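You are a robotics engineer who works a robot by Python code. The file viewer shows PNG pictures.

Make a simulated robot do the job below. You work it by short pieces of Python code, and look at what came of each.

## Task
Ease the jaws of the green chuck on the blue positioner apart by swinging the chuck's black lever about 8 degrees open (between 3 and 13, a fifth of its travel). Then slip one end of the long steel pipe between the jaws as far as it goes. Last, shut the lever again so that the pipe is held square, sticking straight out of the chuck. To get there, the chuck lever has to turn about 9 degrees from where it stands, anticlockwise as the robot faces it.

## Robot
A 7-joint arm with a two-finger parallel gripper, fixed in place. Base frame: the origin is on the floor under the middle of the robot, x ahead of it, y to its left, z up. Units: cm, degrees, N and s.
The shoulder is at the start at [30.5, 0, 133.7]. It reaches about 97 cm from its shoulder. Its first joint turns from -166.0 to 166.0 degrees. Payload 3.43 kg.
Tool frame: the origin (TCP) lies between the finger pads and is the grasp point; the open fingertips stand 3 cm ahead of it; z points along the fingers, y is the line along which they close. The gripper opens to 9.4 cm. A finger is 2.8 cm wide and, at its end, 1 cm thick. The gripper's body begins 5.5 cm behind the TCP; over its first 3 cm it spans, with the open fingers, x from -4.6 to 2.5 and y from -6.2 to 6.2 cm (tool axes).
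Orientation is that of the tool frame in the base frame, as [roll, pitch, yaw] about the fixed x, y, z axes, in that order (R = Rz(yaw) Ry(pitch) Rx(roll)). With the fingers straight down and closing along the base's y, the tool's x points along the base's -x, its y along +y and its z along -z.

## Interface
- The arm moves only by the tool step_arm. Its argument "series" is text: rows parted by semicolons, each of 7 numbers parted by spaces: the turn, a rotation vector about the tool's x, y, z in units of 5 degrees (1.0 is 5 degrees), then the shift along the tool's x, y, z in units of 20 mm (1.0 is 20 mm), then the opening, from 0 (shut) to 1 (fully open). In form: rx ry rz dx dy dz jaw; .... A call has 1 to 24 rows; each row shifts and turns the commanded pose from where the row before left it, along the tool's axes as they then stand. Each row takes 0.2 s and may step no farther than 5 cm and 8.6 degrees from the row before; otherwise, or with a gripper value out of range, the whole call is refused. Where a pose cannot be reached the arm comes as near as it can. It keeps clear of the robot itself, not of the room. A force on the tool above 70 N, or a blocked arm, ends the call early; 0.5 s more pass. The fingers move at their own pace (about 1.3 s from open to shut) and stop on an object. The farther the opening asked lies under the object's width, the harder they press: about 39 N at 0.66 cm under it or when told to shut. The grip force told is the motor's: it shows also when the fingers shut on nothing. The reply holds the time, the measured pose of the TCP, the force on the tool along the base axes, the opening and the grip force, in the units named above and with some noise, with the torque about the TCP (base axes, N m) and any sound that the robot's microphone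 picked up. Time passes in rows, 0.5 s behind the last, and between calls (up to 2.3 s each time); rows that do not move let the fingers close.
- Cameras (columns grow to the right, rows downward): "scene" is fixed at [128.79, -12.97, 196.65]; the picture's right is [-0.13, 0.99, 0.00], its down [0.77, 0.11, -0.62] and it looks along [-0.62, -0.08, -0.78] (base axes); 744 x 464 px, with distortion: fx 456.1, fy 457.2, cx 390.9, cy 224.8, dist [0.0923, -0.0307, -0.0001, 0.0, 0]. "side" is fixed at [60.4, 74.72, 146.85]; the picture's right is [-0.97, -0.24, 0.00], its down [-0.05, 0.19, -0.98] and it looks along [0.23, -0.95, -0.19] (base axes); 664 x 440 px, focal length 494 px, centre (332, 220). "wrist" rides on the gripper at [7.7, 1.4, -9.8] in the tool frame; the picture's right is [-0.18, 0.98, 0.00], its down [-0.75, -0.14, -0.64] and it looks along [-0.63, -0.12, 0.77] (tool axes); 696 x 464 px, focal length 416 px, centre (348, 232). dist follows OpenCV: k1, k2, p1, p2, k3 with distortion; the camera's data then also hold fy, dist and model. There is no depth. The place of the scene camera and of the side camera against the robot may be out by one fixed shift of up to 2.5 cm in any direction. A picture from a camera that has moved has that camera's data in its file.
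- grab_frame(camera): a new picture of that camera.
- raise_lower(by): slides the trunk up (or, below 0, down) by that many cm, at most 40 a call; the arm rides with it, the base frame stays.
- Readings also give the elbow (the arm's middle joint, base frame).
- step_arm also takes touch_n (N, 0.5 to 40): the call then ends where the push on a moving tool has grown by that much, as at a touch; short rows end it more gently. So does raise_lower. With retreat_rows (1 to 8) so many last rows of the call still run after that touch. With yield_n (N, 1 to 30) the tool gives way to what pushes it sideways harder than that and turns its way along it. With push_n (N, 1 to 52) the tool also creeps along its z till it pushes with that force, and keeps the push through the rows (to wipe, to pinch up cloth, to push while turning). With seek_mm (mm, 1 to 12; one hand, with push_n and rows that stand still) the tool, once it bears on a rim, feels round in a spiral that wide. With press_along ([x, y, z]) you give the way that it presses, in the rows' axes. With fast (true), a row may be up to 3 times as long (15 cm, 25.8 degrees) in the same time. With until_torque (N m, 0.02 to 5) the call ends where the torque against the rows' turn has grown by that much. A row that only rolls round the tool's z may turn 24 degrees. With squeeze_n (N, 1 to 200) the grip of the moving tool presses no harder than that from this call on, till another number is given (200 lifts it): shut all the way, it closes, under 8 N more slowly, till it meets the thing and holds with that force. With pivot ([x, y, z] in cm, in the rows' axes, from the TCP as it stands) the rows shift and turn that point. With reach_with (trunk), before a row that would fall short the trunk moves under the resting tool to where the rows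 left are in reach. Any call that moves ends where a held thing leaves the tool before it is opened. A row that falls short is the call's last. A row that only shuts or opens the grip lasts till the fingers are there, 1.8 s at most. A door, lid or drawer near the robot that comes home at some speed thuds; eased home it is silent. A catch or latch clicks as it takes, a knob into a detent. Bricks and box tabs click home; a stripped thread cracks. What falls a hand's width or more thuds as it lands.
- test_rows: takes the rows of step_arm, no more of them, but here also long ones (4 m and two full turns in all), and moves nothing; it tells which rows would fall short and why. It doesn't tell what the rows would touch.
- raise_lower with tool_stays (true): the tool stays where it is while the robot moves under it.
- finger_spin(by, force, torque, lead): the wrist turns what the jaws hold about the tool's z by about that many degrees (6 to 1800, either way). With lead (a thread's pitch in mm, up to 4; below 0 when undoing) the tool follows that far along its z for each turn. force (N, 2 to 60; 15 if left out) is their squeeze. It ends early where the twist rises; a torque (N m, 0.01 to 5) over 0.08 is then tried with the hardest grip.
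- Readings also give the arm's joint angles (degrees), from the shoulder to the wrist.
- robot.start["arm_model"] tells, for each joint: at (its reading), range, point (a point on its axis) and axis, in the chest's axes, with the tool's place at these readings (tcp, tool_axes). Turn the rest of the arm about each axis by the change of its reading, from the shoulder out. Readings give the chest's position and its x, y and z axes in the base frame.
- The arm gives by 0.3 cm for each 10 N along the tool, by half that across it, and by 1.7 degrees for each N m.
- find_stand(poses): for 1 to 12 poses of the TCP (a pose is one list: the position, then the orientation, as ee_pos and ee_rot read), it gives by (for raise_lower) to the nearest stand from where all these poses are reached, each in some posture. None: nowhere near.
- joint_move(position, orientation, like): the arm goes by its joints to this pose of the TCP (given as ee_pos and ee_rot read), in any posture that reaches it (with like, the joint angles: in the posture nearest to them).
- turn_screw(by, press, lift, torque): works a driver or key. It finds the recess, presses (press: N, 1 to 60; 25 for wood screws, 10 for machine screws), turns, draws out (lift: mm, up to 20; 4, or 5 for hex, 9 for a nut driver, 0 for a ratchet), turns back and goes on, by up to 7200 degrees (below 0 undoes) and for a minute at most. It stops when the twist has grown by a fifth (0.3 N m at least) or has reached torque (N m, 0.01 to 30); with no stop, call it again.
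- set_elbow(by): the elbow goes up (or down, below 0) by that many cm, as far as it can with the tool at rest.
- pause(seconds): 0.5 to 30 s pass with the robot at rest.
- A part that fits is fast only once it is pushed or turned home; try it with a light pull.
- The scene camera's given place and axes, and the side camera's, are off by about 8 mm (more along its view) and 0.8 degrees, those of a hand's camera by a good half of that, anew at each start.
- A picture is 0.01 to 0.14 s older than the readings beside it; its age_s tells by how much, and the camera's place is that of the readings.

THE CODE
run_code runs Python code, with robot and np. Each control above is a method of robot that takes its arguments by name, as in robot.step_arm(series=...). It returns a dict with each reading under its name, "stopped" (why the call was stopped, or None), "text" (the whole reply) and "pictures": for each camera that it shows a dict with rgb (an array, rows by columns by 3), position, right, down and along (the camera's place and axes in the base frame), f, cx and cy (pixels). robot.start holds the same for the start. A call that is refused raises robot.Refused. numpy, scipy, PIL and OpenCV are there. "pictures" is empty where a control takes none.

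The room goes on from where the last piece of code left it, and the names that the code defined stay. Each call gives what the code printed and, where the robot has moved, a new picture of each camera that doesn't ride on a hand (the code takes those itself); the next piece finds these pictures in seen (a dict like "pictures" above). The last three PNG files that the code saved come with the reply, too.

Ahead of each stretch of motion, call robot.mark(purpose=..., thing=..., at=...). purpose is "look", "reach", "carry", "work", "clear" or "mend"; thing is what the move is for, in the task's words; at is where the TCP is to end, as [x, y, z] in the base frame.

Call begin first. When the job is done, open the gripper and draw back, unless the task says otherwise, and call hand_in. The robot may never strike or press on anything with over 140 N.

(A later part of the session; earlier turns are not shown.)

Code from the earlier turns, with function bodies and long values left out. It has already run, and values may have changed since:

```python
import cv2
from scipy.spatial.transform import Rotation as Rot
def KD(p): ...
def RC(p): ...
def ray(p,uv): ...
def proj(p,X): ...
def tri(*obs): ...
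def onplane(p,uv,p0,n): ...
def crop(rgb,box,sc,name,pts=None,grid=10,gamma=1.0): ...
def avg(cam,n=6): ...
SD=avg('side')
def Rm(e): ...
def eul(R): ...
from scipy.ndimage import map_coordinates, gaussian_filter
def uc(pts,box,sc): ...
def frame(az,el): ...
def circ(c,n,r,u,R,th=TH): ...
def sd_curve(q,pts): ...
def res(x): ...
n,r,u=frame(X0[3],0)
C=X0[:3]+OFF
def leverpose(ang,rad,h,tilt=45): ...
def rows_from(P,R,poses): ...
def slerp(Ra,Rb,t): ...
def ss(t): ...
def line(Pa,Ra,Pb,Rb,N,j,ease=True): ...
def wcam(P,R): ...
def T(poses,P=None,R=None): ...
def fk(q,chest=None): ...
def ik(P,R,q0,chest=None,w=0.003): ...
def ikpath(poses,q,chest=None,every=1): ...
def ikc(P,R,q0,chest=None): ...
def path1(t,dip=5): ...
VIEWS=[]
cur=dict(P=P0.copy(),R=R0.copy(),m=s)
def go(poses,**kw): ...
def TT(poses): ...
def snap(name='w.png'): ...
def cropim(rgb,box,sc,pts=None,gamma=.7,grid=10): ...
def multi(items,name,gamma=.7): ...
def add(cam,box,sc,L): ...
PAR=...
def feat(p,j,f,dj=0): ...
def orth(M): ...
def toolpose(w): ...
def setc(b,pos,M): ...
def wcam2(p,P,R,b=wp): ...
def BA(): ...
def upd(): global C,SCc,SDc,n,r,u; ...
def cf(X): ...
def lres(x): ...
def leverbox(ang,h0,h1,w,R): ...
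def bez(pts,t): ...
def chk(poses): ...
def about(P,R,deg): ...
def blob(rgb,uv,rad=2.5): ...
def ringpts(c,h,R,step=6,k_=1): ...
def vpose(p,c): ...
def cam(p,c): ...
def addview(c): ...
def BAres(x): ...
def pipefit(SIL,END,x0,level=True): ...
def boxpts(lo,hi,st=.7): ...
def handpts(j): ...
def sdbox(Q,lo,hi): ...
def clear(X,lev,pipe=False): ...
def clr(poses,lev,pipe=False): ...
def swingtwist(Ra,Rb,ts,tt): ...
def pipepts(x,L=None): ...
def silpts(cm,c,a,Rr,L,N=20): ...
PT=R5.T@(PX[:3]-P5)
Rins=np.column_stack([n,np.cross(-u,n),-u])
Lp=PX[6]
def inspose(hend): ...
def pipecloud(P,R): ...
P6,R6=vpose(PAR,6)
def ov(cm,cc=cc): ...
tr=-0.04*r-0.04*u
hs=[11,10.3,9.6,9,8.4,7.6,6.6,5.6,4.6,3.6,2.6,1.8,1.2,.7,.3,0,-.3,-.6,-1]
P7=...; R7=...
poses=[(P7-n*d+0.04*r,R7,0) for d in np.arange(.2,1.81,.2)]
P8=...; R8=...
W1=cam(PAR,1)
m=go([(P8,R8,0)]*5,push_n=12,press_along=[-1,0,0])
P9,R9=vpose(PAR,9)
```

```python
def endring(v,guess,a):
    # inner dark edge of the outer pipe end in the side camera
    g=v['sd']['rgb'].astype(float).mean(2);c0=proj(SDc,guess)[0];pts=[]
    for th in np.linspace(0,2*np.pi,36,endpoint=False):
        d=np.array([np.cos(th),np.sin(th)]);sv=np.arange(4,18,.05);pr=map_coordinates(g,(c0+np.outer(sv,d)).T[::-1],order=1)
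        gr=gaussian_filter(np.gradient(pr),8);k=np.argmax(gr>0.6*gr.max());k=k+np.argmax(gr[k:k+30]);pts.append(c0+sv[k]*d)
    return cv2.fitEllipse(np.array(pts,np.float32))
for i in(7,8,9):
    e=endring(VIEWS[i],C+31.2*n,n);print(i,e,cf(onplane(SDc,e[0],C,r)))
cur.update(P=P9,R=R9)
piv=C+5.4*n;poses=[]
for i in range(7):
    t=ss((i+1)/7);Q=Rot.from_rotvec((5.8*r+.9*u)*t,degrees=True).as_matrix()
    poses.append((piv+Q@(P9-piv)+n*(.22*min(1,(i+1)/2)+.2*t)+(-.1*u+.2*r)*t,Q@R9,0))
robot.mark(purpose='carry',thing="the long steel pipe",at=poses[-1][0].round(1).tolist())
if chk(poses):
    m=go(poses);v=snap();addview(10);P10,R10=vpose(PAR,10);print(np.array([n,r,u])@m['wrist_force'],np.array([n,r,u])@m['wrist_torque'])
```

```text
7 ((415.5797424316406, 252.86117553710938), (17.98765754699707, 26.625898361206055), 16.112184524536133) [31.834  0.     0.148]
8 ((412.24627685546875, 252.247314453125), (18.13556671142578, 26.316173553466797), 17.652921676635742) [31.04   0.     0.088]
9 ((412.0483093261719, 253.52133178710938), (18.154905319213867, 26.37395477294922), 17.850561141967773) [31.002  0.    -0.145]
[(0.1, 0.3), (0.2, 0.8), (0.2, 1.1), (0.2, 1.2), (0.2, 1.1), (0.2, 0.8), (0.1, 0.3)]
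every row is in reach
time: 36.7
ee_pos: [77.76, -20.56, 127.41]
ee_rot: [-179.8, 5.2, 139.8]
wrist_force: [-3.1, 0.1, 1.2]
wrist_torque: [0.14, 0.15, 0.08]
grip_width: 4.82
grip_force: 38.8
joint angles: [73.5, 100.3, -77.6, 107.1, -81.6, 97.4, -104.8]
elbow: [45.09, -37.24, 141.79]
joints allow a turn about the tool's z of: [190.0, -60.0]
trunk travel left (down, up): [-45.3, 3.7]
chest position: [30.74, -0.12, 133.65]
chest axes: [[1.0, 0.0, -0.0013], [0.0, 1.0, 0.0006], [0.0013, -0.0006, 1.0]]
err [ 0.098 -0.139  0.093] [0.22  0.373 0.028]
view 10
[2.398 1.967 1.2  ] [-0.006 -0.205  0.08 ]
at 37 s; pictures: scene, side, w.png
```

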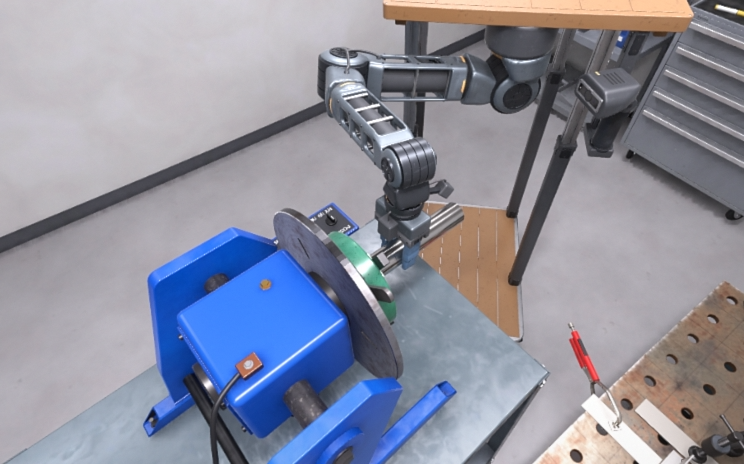

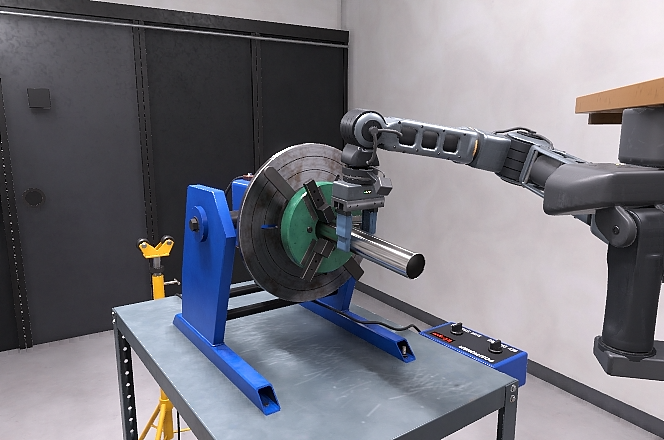

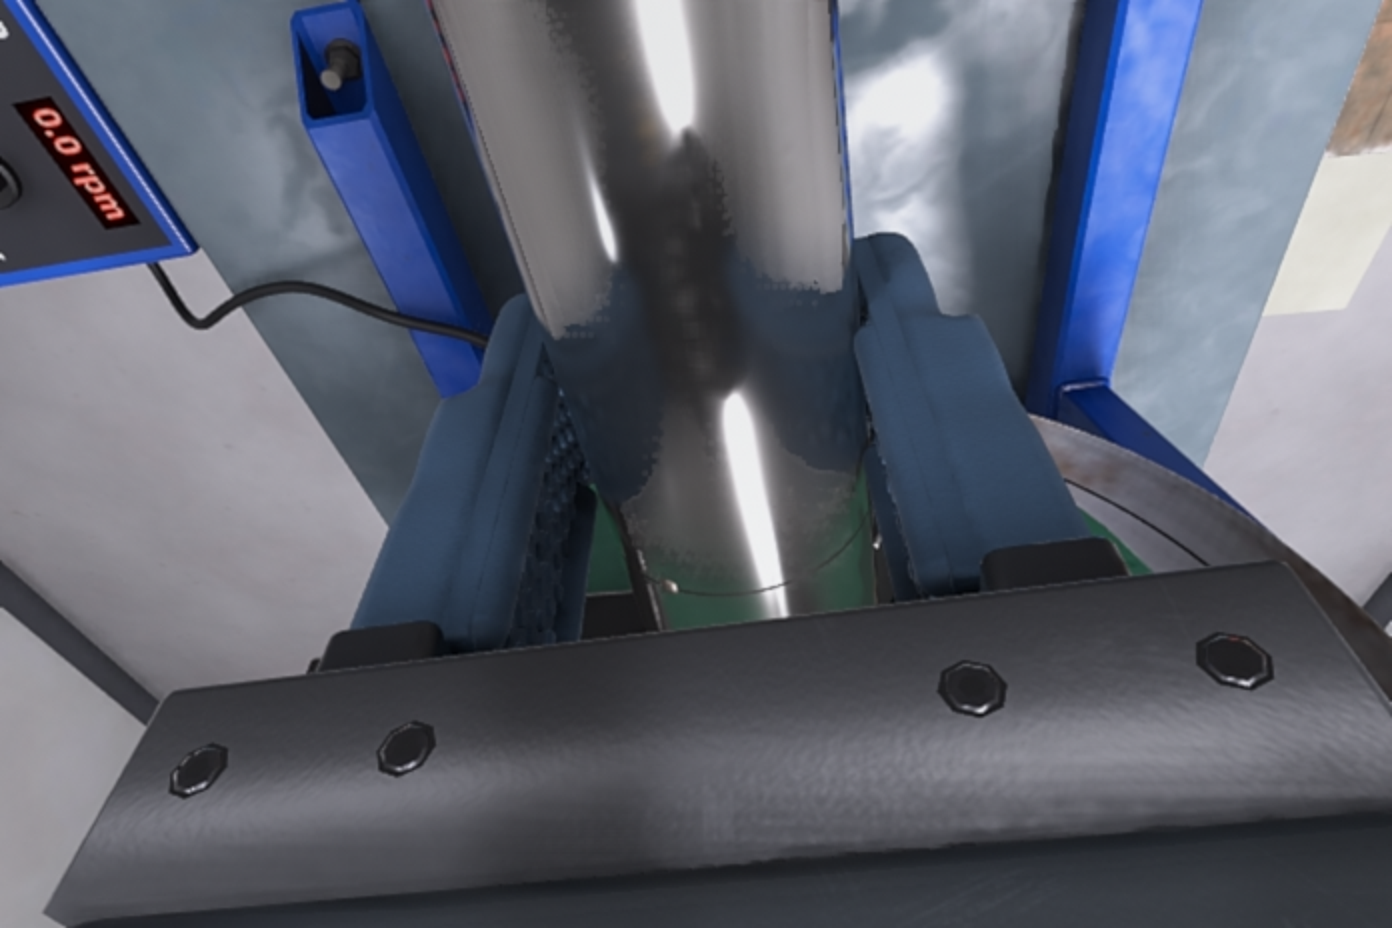

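```python
cur.update(P=P10,R=R10)
robot.mark(purpose='clear',thing="the long steel pipe",at=P10.round(1).tolist())
m=go([(P10,R10,.85)]);v=snap();addview(11);P11,R11=vpose(PAR,11);cur.update(P=P11,R=R11)
for i in(10,11):
    e=endring(VIEWS[i],C+31.2*n-2.4*u+.4*r,n);print(i,e,cf(onplane(SDc,e[0],C+.45*r,r)))
W3=cam(PAR,3)
an=[]
for uv in [(307,50),(313,120),(376,50),(386,120)]:
    d=cf(onplane(W3,uv,C+2.33*n,n));an.append(np.degrees(np.arctan2(d[2],d[1])))
print(an,np.mean(an))
Pg,Rg=vpose(PAR,3);d=cf(Pg);print(d,np.degrees(np.arctan2(d[2],d[1])))
N=20;poses=[]
for i in range(N):
    s_=(i+1)/N;t=ss(s_)
    poses.append((bez([P11,P11+13*u,Pg+9*n+2.5*u+0*r,Pg],t),slerp(R11,Rg,ss((s_-.2)/.62)),.85 if s_<.45 else .55))
clr(poses,133.8,True);print([cf(p).round(1).tolist() for p,R,j in poses]);chk(poses)
```

```text
time: 38.2
ee_pos: [77.8, -20.54, 127.46]
ee_rot: [-179.8, 5.1, 139.8]
wrist_force: [0.4, -0.4, 0.6]
mean force: [-0.83, -0.06, -1.06]
wrist_torque: [0.03, -0.01, -0.02]
grip_width: 8.03
grip_force: 0.1
joint angles: [73.4, 100.4, -77.5, 107.0, -81.4, 97.5, -104.8]
elbow: [45.34, -36.87, 142.16]
joints allow a turn about the tool's z of: [180.0, -60.0]
trunk travel left (down, up): [-45.3, 3.7]
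chest position: [30.77, -0.12, 133.64]
chest axes: [[1.0, 0.0, -0.0015], [0.0, 1.0, 0.0006], [0.0015, -0.0006, 1.0]]
err [0.04  0.009 0.047] [ 0.042  0.126 -0.042]
view 11
10 ((414.8885192871094, 266.0834045410156), (17.003253936767578, 27.40119171142578), 28.525516510009766) [31.326  0.45  -2.371]
11 ((414.7723388671875, 266.18896484375), (17.101795196533203, 27.248493194580078), 27.99867820739746) [31.299  0.45  -2.396]
[np.float64(126.98332442224775), np.float64(127.79545104525027), np.float64(139.86999116152228), np.float64(138.6562088962285)] 133.3262438813122
[  3.87  -11.633  12.352] 133.28185694212388
clear [1.2, 1.3, 1.4, 1.6, 2.0, 2.9, 4.1, 4.7, 4.2, 3.3, 2.3, 2.4, 2.5, 2.4, 2.2, 1.1, 0.8, 1.0, 0.9, 0.7]
[[15.0, 0.2, 0.8], [15.0, 0.2, 1.6], [15.0, 0.1, 2.7], [14.9, -0.1, 4.2], [14.8, -0.5, 5.8], [14.6, -1.2, 7.4], [14.4, -2.1, 8.9], [14.0, -3.1, 10.2], [13.5, -4.4, 11.4], [12.8, -5.7, 12.2], [12.0, -7.0, 12.9], [11.0, -8.3, 13.2], [9.9, -9.3, 13.4], [8.8, -10.2, 13.4], [7.6, -10.9, 13.2], [6.5, -11.3, 13.0], [5.4, -11.5, 12.8], [4.6, -11.6, 12.6], [4.1, -11.6, 12.4], [3.9, -11.6, 12.4]]
[(0.3, 0.0), (0.8, 0.0), (1.2, 0.0), (1.5, 0.0), (1.6, 1.1), (1.7, 3.0), (1.8, 4.5), (1.8, 5.7), (1.8, 6.5), (1.7, 6.9), (1.7, 7.0), (1.6, 6.7), (1.5, 6.0), (1.5, 5.0), (1.4, 3.6), (1.2, 1.9), (1.1, 0.2), (0.9, 0.0), (0.6, 0.0), (0.2, 0.0)]
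every row is in reach
at 38 s; pictures: scene, side, w.png
```

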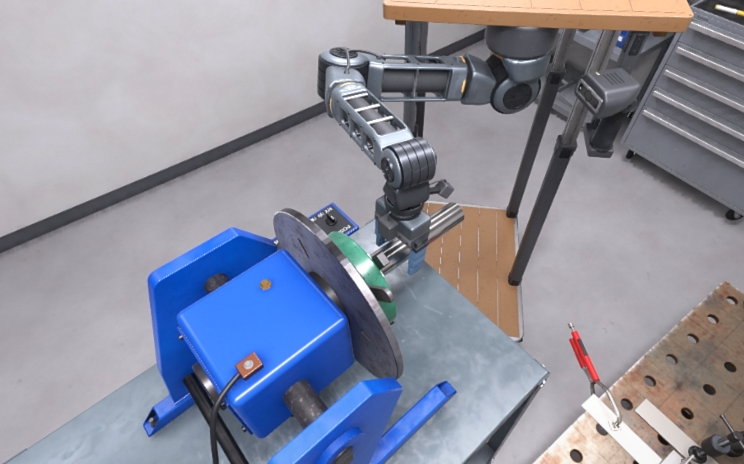

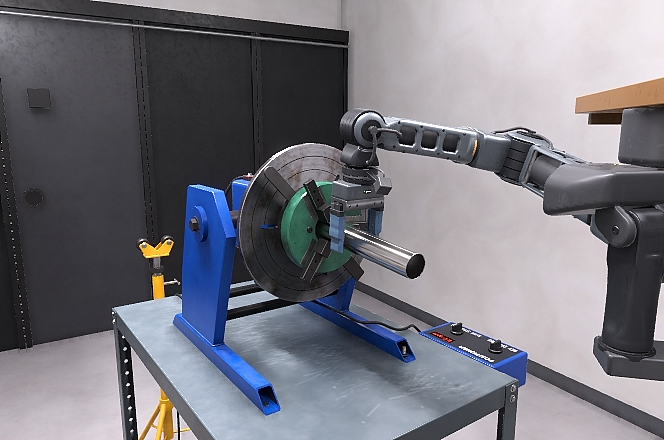

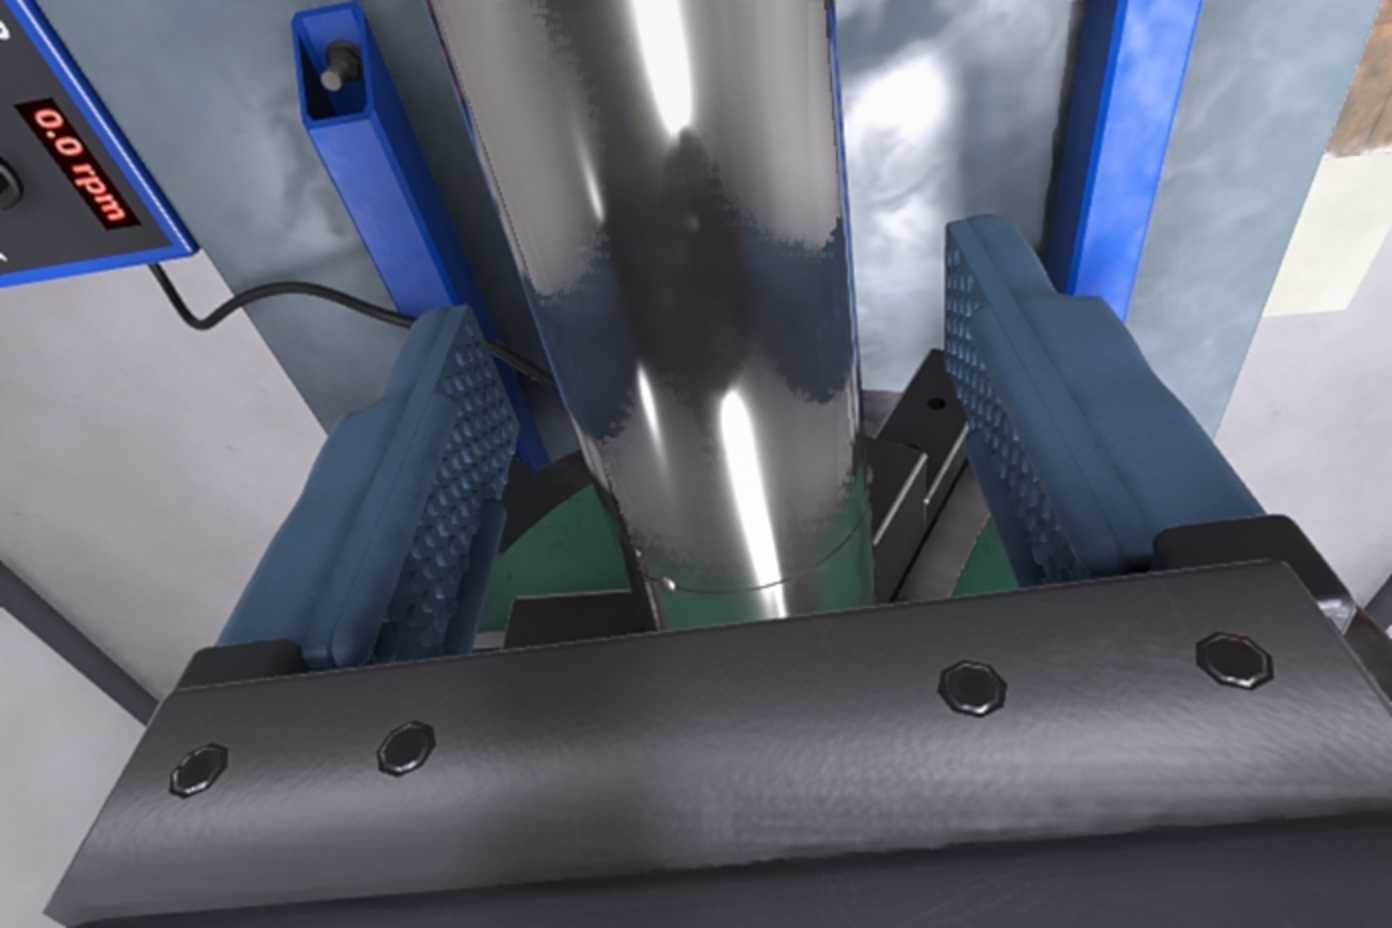

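```python
N=20;poses=[]
for i in range(N):
    s_=(i+1)/N;t=ss(s_)
    poses.append((bez([P11,P11+13*u+.5*n,Pg+9.5*n+2.5*u-1.2*r,Pg],t),slerp(R11,Rg,ss((s_-.2)/.62)),.85 if s_<.33 else .52))
clr(poses,133.3,True)
robot.mark(purpose='reach',thing="the chuck's black lever",at=Pg.round(1).tolist())
if chk(poses):
    m=go(poses);v=snap();addview(12);P12,R12=vpose(PAR,12)
    e=endring(v,C+31.2*n-2.4*u+.4*r,n);print(e,cf(onplane(SDc,e[0],C+.45*r,r)))
```

```text
clear [1.2, 1.3, 1.4, 1.5, 1.9, 2.8, 3.5, 4.1, 4.4, 3.4, 2.6, 2.8, 2.8, 2.6, 2.4, 1.3, 0.9, 1.1, 0.9, 0.7]
[(0.3, 0.0), (0.8, 0.0), (1.2, 0.0), (1.5, 0.0), (1.6, 1.1), (1.8, 3.0), (1.8, 4.5), (1.8, 5.7), (1.8, 6.5), (1.8, 6.9), (1.7, 7.0), (1.6, 6.7), (1.6, 6.0), (1.5, 5.0), (1.4, 3.6), (1.3, 1.9), (1.1, 0.2), (0.9, 0.0), (0.6, 0.0), (0.2, 0.0)]
every row is in reach
time: 42.5
ee_pos: [93.87, -18.99, 139.27]
ee_rot: [-126.2, 31.5, 173.1]
wrist_force: [0.5, 0.2, -0.5]
wrist_torque: [0.04, 0.02, 0.02]
grip_width: 4.9
grip_force: 0.1
joint angles: [43.0, 116.4, -97.8, 85.9, -118.5, 109.2, -124.4]
elbow: [59.66, -22.1, 151.27]
joints allow a turn about the tool's z of: [300.0, -20.0]
trunk travel left (down, up): [-45.3, 3.7]
chest position: [30.79, -0.07, 133.68]
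chest axes: [[1.0, 0.0, -0.0017], [0.0, 1.0, 0.0002], [0.0017, -0.0002, 1.0]]
err [-0.122 -0.072 -0.022] [-0.521 -0.358 -0.156]
view 12
((414.7614440917969, 266.32122802734375), (17.154762268066406, 27.448694229125977), 26.83786964416504) [31.297  0.45  -2.42 ]
at 43 s; pictures: scene, side, w.png
```

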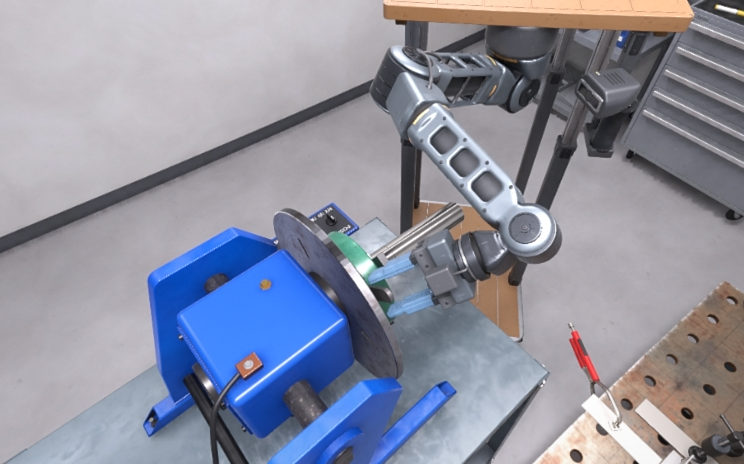

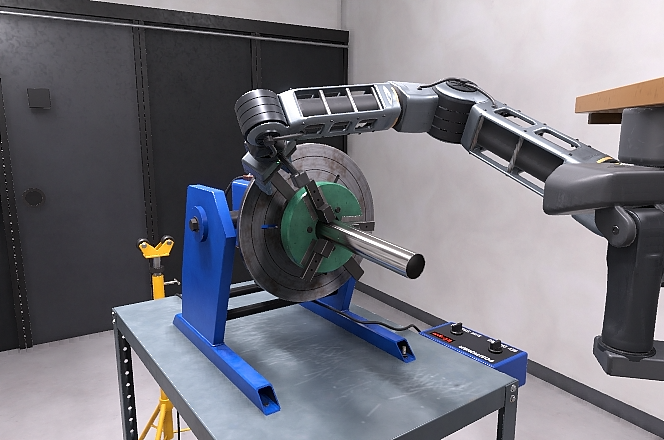

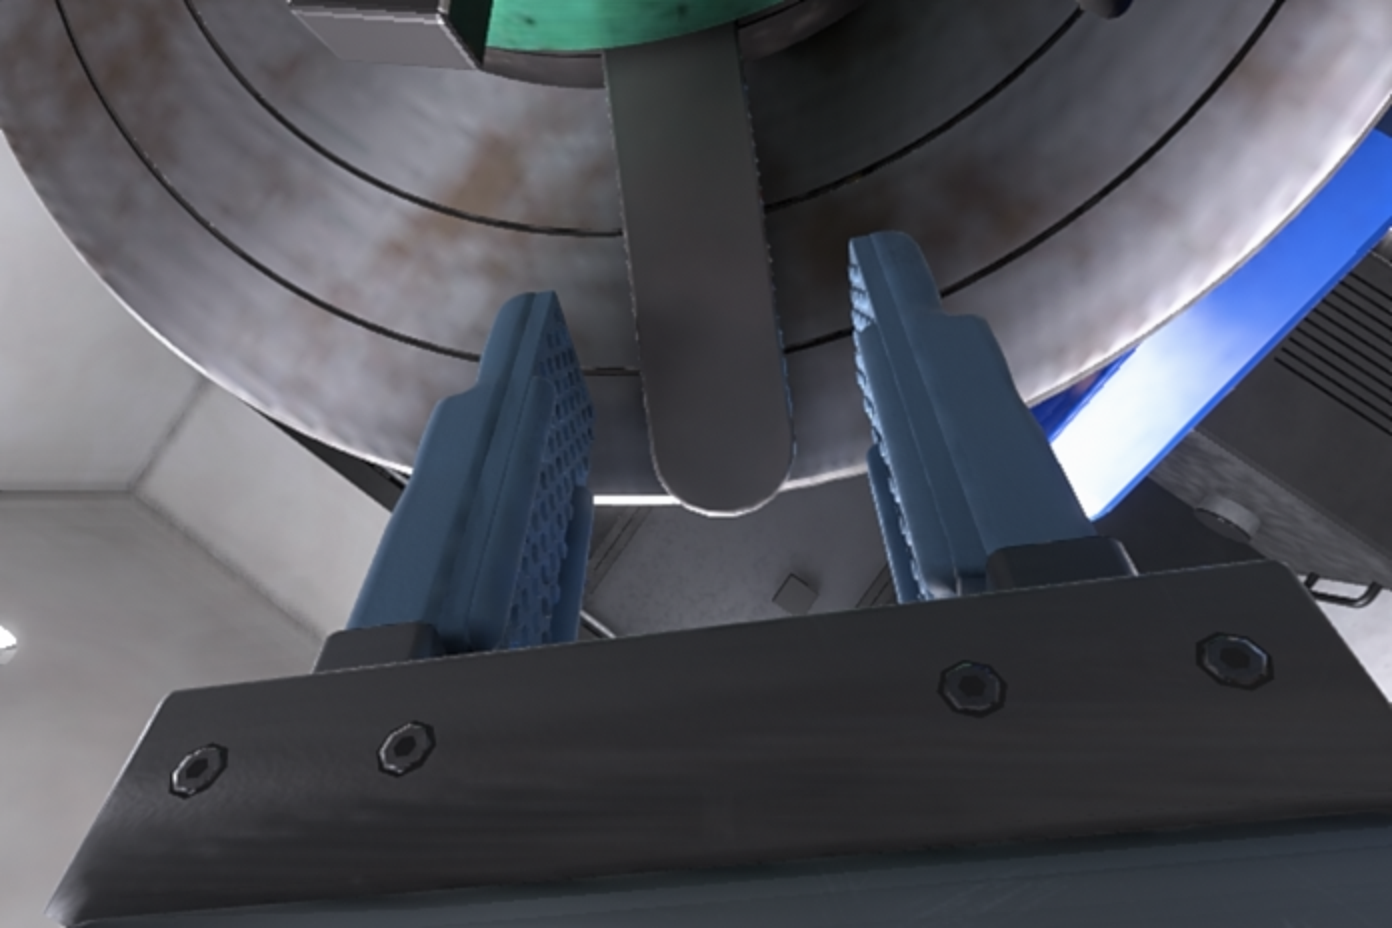

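```python
cur.update(P=P12,R=R12)
robot.mark(purpose='work',thing="the chuck's black lever",at=about(P12,R12,-9)[0].round(1).tolist())
m=go([(P12,R12,0)]);cur.update(P=P12,R=R12)
angs=[.4,1.3,2.5,3.7,4.9,6,6.9,7.6,8.2,8.7,9.2,9.7,10.2,10.7,11.2,11.7]
poses=[(*about(P12,R12,-a_),0) for a_ in angs]
def report(i):
    P,R=vpose(PAR,i);d=cf(P);an=np.arctan2(d[2],d[1]);t=-np.sin(an)*r+np.cos(an)*u
    W=cam(PAR,i);g=gaussian_filter(W['rgb'].astype(float).mean(2),1)
    print('tcp angle',np.degrees(an),'Ft',t@cur['m']['wrist_force'])
    e=endring(VIEWS[i],C+31.2*n,n);print(e,cf(onplane(SDc,e[0],C,r)))
    for j,f in[(1,'h2'),(1,'h1'),(2,'h1'),(2,'h2')]:
        rr=[]
        for rgb in (SD['rgb'],VIEWS[i]['sd']['rgb']):
            d=cf(onplane(SDc,blob(rgb,proj(SDc,feat(PAR,j,f,0))[0]),C+PAR['hs']*n,n));rr.append((np.hypot(*d[1:]),np.degrees(np.arctan2(d[2],d[1]))))
        print(j,f,np.array(rr[1])-rr[0])
if 2<m['grip_width']<2.7 and chk(poses):
    m=go(poses,touch_n=25);v=snap();addview(13);report(13)
```

```text
time: 43.7
ee_pos: [93.88, -18.97, 139.3]
ee_rot: [-126.4, 31.6, 173.1]
wrist_force: [1.1, 1.6, -0.3]
mean force: [0.19, 0.6, 0.15]
wrist_torque: [-0.01, 0.07, 0.01]
grip_width: 2.49
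grip_force: 38.6
joint angles: [43.0, 116.5, -97.8, 85.9, -118.4, 109.1, -124.4]
elbow: [59.66, -22.1, 151.27]
joints allow a turn about the tool's z of: [300.0, -20.0]
trunk travel left (down, up): [-45.3, 3.7]
chest position: [30.76, 0.09, 133.67]
chest axes: [[1.0, 0.0, -0.0017], [0.0, 1.0, 0.0001], [0.0017, -0.0001, 1.0]]
err [-0.09 -0.04  0.09] [ 0.117 -0.103  0.097]
[(0.1, 0.4), (0.3, 0.9), (0.4, 1.2), (0.4, 1.2), (0.4, 1.2), (0.3, 1.1), (0.3, 0.9), (0.2, 0.7), (0.2, 0.6), (0.1, 0.5), (0.1, 0.5), (0.1, 0.5), (0.1, 0.5), (0.1, 0.5), (0.1, 0.5), (0.1, 0.5)]
every row is in reach
time: 46.9
ee_pos: [92.96, -20.21, 140.59]
ee_rot: [-133.9, 34.7, 170.1]
wrist_force: [4.2, 2.8, -0.5]
wrist_torque: [-0.29, 0.34, 0.05]
grip_width: 2.49
grip_force: 39.2
joint angles: [48.0, 117.0, -92.9, 88.8, -116.0, 105.8, -122.1]
elbow: [57.34, -24.4, 151.48]
joints allow a turn about the tool's z of: [300.0, -10.0]
trunk travel left (down, up): [-45.3, 3.7]
chest position: [30.76, 0.08, 133.68]
chest axes: [[1.0, -0.0002, -0.0019], [0.0002, 1.0, 0.0001], [0.0019, -0.0001, 1.0]]
stopped in row 13: the force on the tool changed by as much as was asked; the commanded pose now lies on the row's line, as far along as the tool got
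err [ 0.789  0.773 -0.719] [-3.011  3.527  1.276]
view 13
tcp angle 126.55968782040067 Ft 4.212399444419637
((413.24462890625, 257.0003967285156), (18.030460357666016, 27.24110221862793), 18.468948364257812) [31.313  0.    -0.691]
1 h2 [ 0.145 -0.714]
1 h1 [ 0.052 -0.039]
2 h1 [ 0.128 -0.053]
2 h2 [0.027 0.104]
at 47 s; pictures: scene, side, w.png
```

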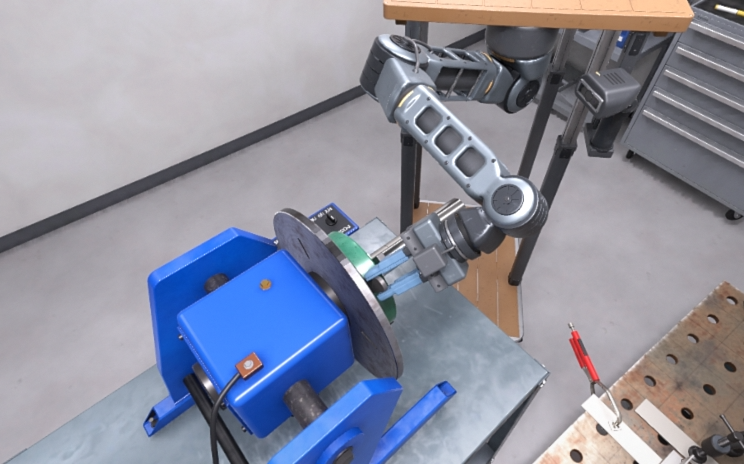

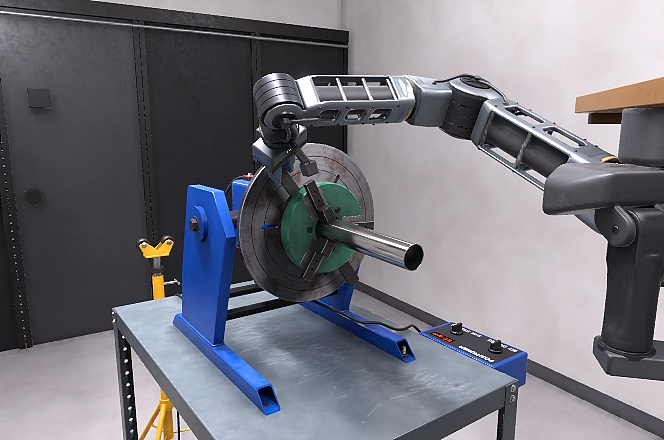

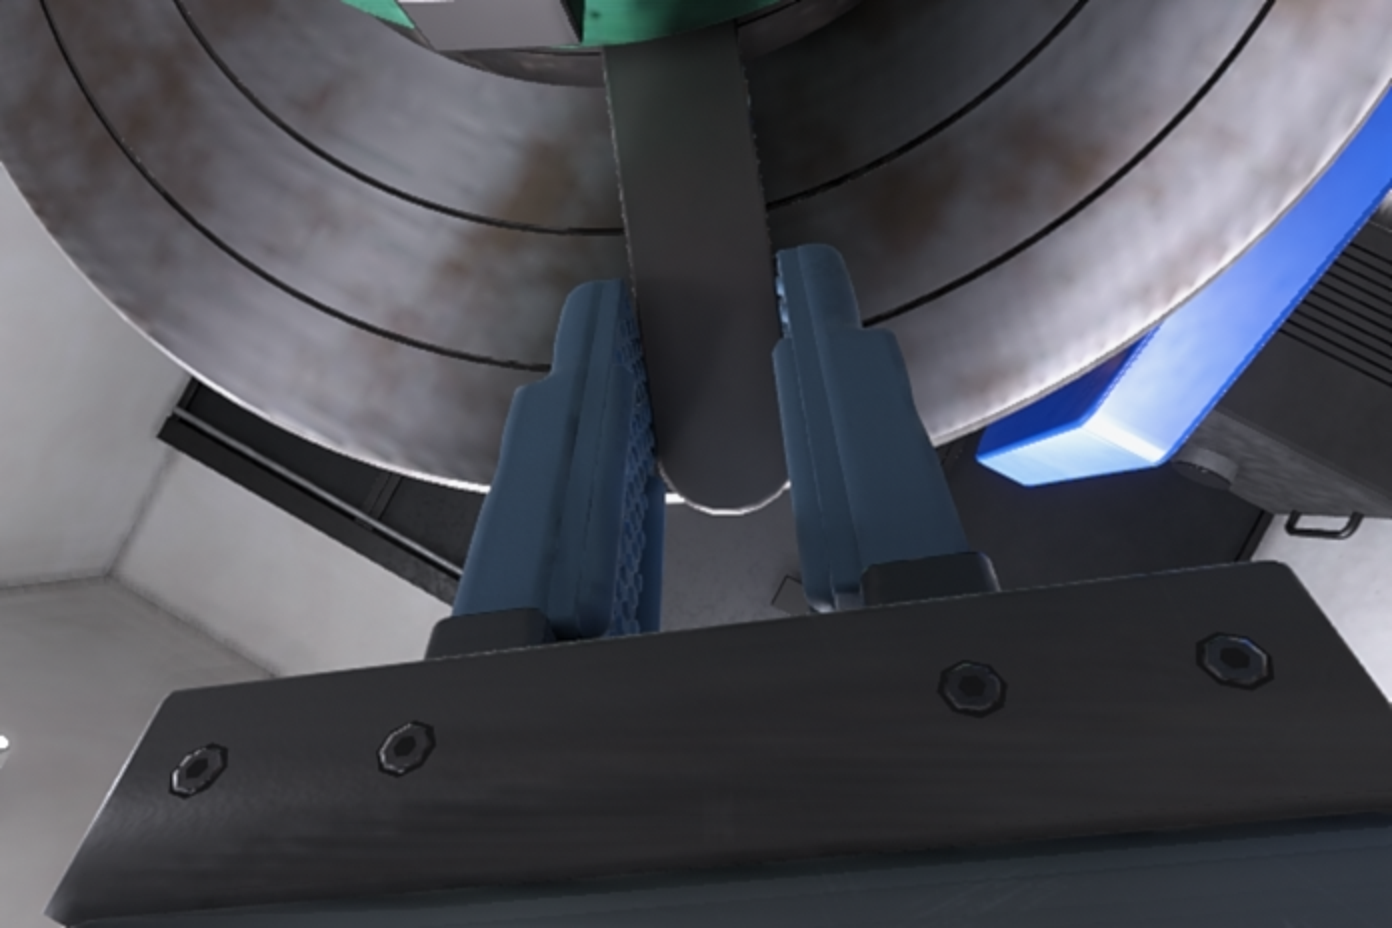

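```python
def barangle(rgb,guess):
    g=rgb.astype(float).mean(2);g0=SD['rgb'].astype(float).mean(2);out=[]
    for sg in(-1,1):
        A=guess+np.arange(-2.5,2.5,.02);pr=[]
        for a_ in np.radians(A):
            rho=np.cos(a_)*r+np.sin(a_)*u;t=-np.sin(a_)*r+np.cos(a_)*u
            q=proj(SDc,[C+1.87*n+x*rho+sg*1.4*t for x in np.linspace(13,16,14)]);pr.append(map_coordinates(g,q.T[::-1],order=3).mean())
        d=np.abs(gaussian_filter(np.gradient(pr),15));out.append(round(float(A[np.argmax(d)]),2))
    return out
print(barangle(SD['rgb'],-58),barangle(VIEWS[6]['sd']['rgb'],-49.5),barangle(VIEWS[13]['sd']['rgb'],-56.3))
cc=C+(-1.68+Lp/2)*n
crop(v['sd']['rgb'],(260,150,440,300),7,'a.png',pts=ov(SDc,cc),gamma=.7)
multi([(SD['rgb'],(325,250,375,300),10,None),(VIEWS[13]['sd']['rgb'],(325,250,375,300),10,None)],'b.png')
```

```text
[-58.1, -56.62] [-49.5, -48.18] [-55.88, -54.38]
at 47 s; pictures: a.png, b.png
```

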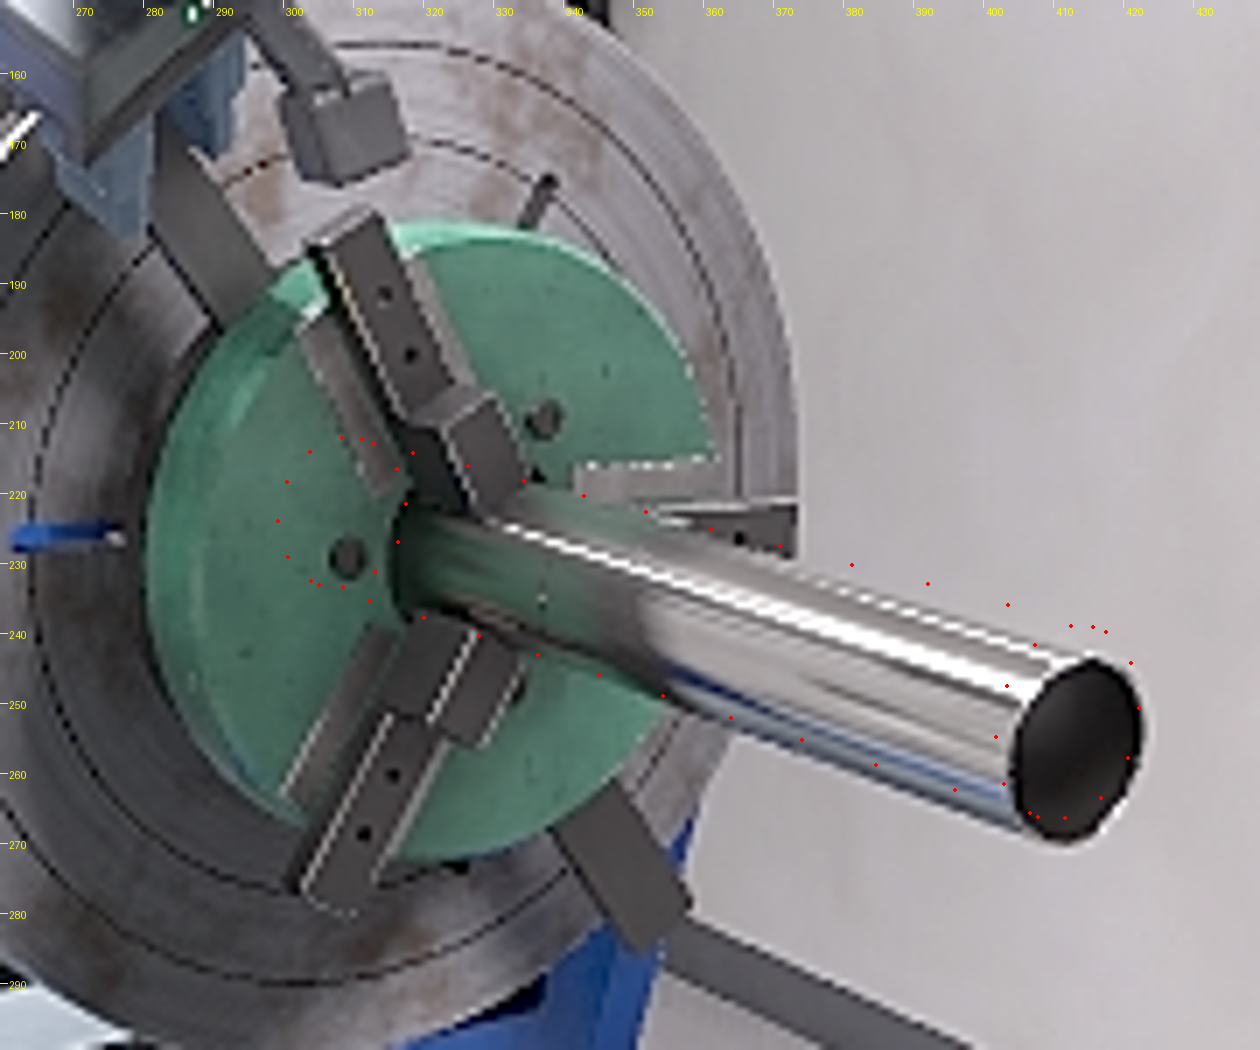

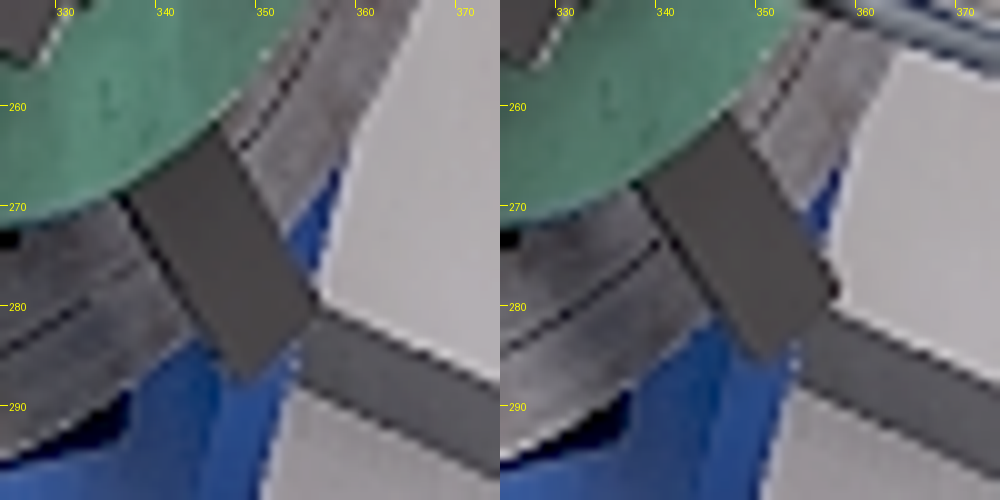

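```python
P13,R13=vpose(PAR,13);cur.update(P=P13,R=R13)
robot.mark(purpose='work',thing="the chuck's black lever",at=about(P13,R13,-2)[0].round(1).tolist())
m=go([(*about(P13,R13,-a_),0) for a_ in [.3,.7,1.1,1.4,1.6,1.6,1.6,1.6,1.6,1.6]],push_n=35,press_along=[0,-1,0]);v=snap();addview(14);report(14)
print(barangle(v['sd']['rgb'],-57))
crop(v['sd']['rgb'],(260,150,440,300),7,'a.png',pts=ov(SDc,cc),gamma=.7)
```

```text
time: 49.0
ee_pos: [92.84, -20.27, 140.79]
ee_rot: [-135.7, 35.1, 169.6]
wrist_force: [25.4, 15.3, -20.0]
mean force: [25.23, 15.32, -20.36]
wrist_torque: [-0.3, 0.5, 0.17]
grip_width: 2.51
grip_force: 38.8
joint angles: [49.7, 117.3, -91.5, 89.8, -115.1, 104.7, -122.1]
elbow: [56.54, -24.65, 152.19]
joints allow a turn about the tool's z of: [300.0, 0.0]
trunk travel left (down, up): [-45.3, 3.7]
chest position: [30.88, 0.13, 133.6]
chest axes: [[1.0, 0.0, -0.0033], [0.0, 1.0, -0.0006], [0.0033, 0.0006, 1.0]]
err [ 0.11   0.121 -0.012] [0.201 0.437 0.575]
view 14
tcp angle 125.42575385457388 Ft 34.60829708266007
((413.4114685058594, 253.0050506591797), (18.22943687438965, 26.685625076293945), 15.929563522338867) [31.323 -0.     0.014]
1 h2 [ 0.138 -0.717]
1 h1 [ 0.043 -0.349]
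2 h1 [ 0.035 -0.394]
2 h2 [ 0.007 -0.015]
[-57.06, -55.44]
at 49 s; pictures: scene, side, w.png, a.png
```

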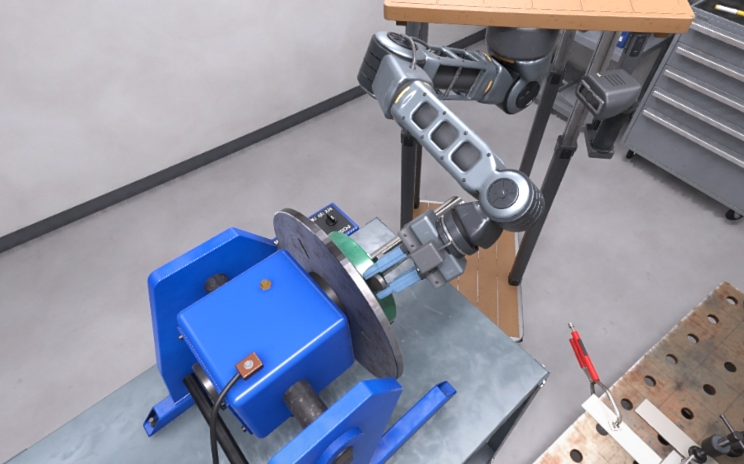

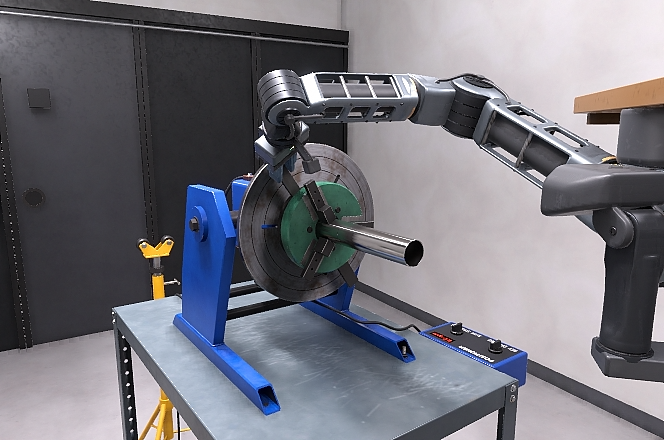

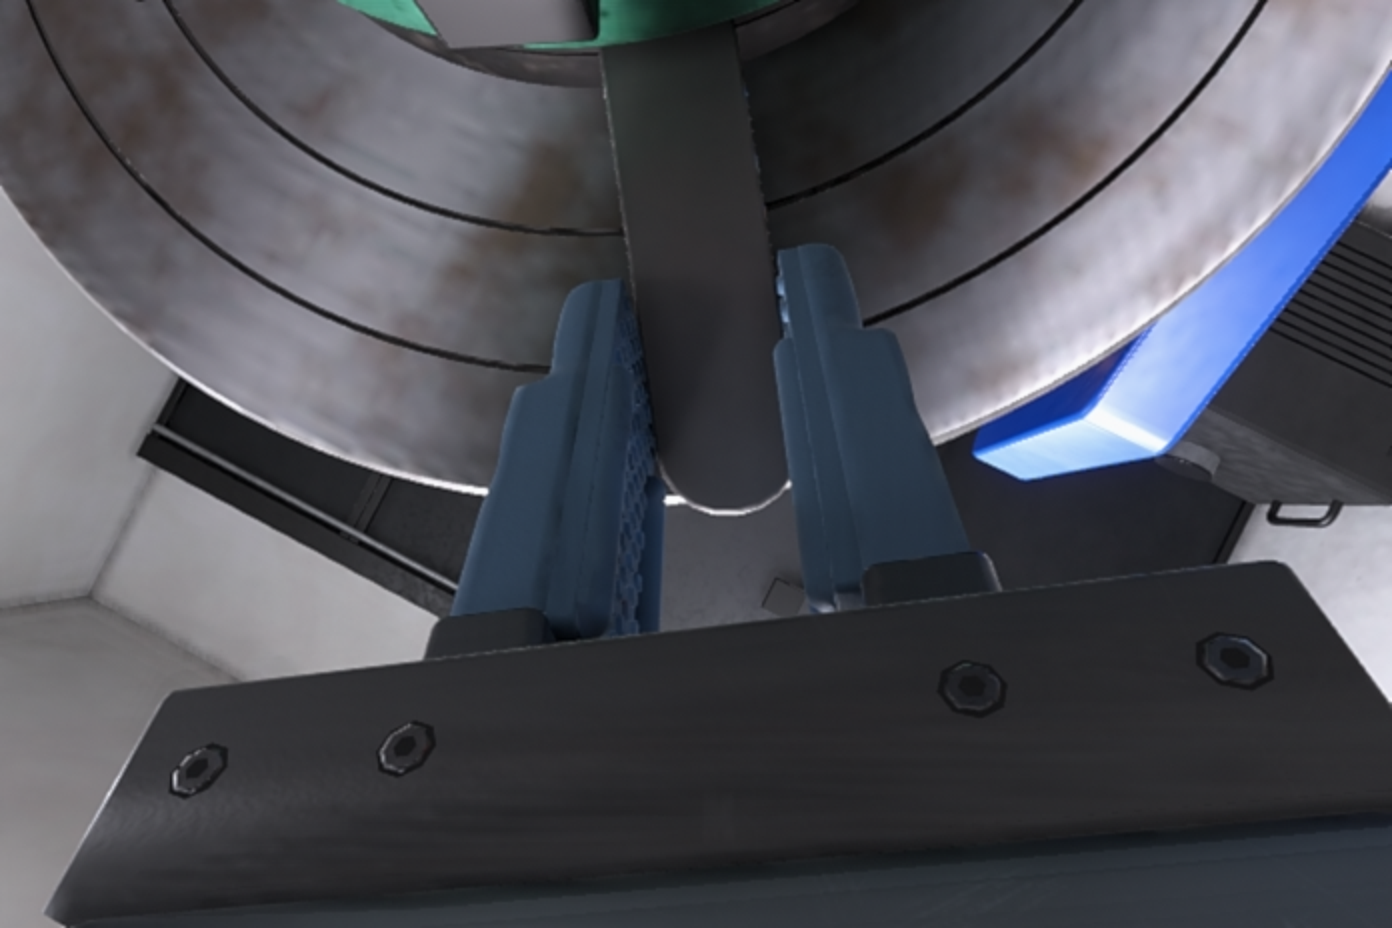

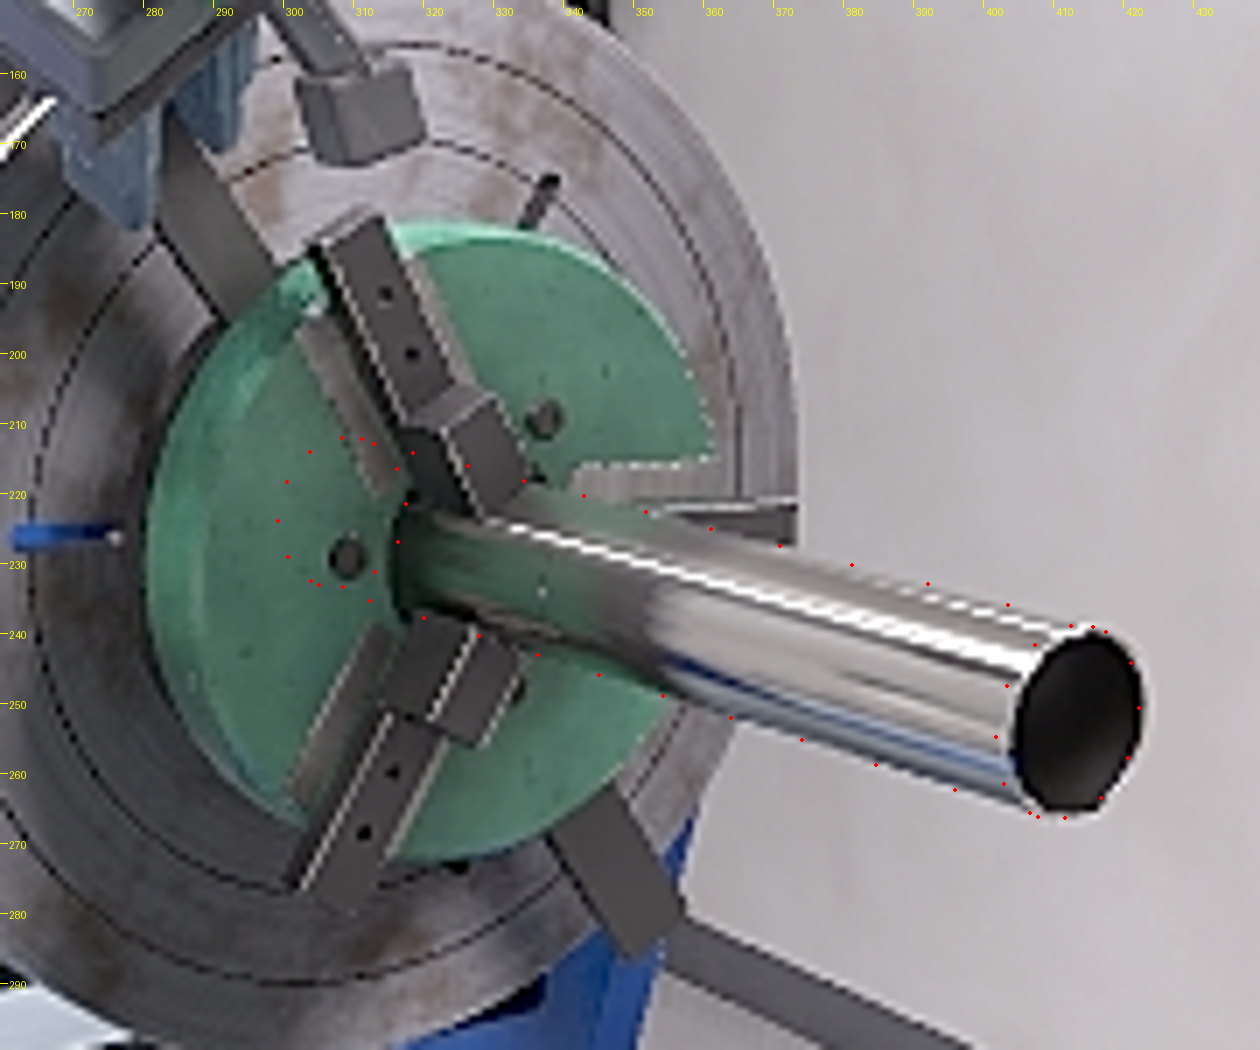

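```python
P14,R14=vpose(PAR,14);cur.update(P=P14,R=R14)
Pe=C+22*n-11*r+15.5*u;Re=path1(.55)[1]
robot.mark(purpose='clear',thing="the chuck's black lever",at=Pe.round(1).tolist())
m=go([(P14,R14,.62)]);v=snap();addview(15);report(15);print(barangle(v['sd']['rgb'],-57))
P15,R15=vpose(PAR,15);cur.update(P=P15,R=R15)
N=14;poses=[]
for i in range(N):
    t=ss((i+1)/N)
    poses.append((bez([P15,P15-R15[:,2]*3+n*4,Pe],t),slerp(R15,Re,np.clip((t-.1)/.9,0,1)),.62 if t<.4 else 1))
clr(poses,125.7,True);chk(poses)
```

```text
time: 51.2
ee_pos: [92.79, -20.19, 140.73]
ee_rot: [-135.1, 34.7, 169.9]
wrist_force: [0.5, 0.2, -0.5]
mean force: [-0.51, -0.04, 0.01]
wrist_torque: [-0.01, -0.04, 0.0]
grip_width: 5.79
grip_force: 0.0
joint angles: [48.9, 117.2, -92.1, 89.1, -115.3, 104.9, -122.5]
elbow: [57.3, -24.32, 152.17]
joints allow a turn about the tool's z of: [300.0, -10.0]
trunk travel left (down, up): [-45.3, 3.7]
chest position: [30.8, -0.07, 133.57]
chest axes: [[1.0, 0.0, -0.0016], [0.0, 1.0, 0.0003], [0.0016, -0.0003, 1.0]]
err [-0.025  0.081 -0.042] [-0.462  0.463 -0.076]
view 15
tcp angle 125.73491500557738 Ft 0.6815431879304614
((413.4110107421875, 253.00868225097656), (18.228105545043945, 26.69646644592285), 15.907525062561035) [31.323  0.     0.014]
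1 h2 [ 0.139 -0.747]
1 h1 [ 0.049 -0.331]
2 h1 [ 0.034 -0.375]
2 h2 [ 0.007 -0.016]
[-57.04, -55.34]
clear [0.9, 1.4, 1.6, 1.7, 2.6, 3.6, 4.6, 5.5, 6.4, 7.5, 8.8, 10.0, 10.8, 11.1]
[(0.2, 0.0), (0.5, 0.0), (0.9, 0.7), (1.2, 3.2), (1.4, 3.8), (1.7, 4.1), (1.9, 4.3), (2.0, 4.3), (2.0, 4.1), (2.0, 3.8), (1.8, 3.2), (1.4, 2.5), (1.0, 1.7), (0.3, 0.6)]
every row is in reach
at 51 s; pictures: scene, side, w.png
```

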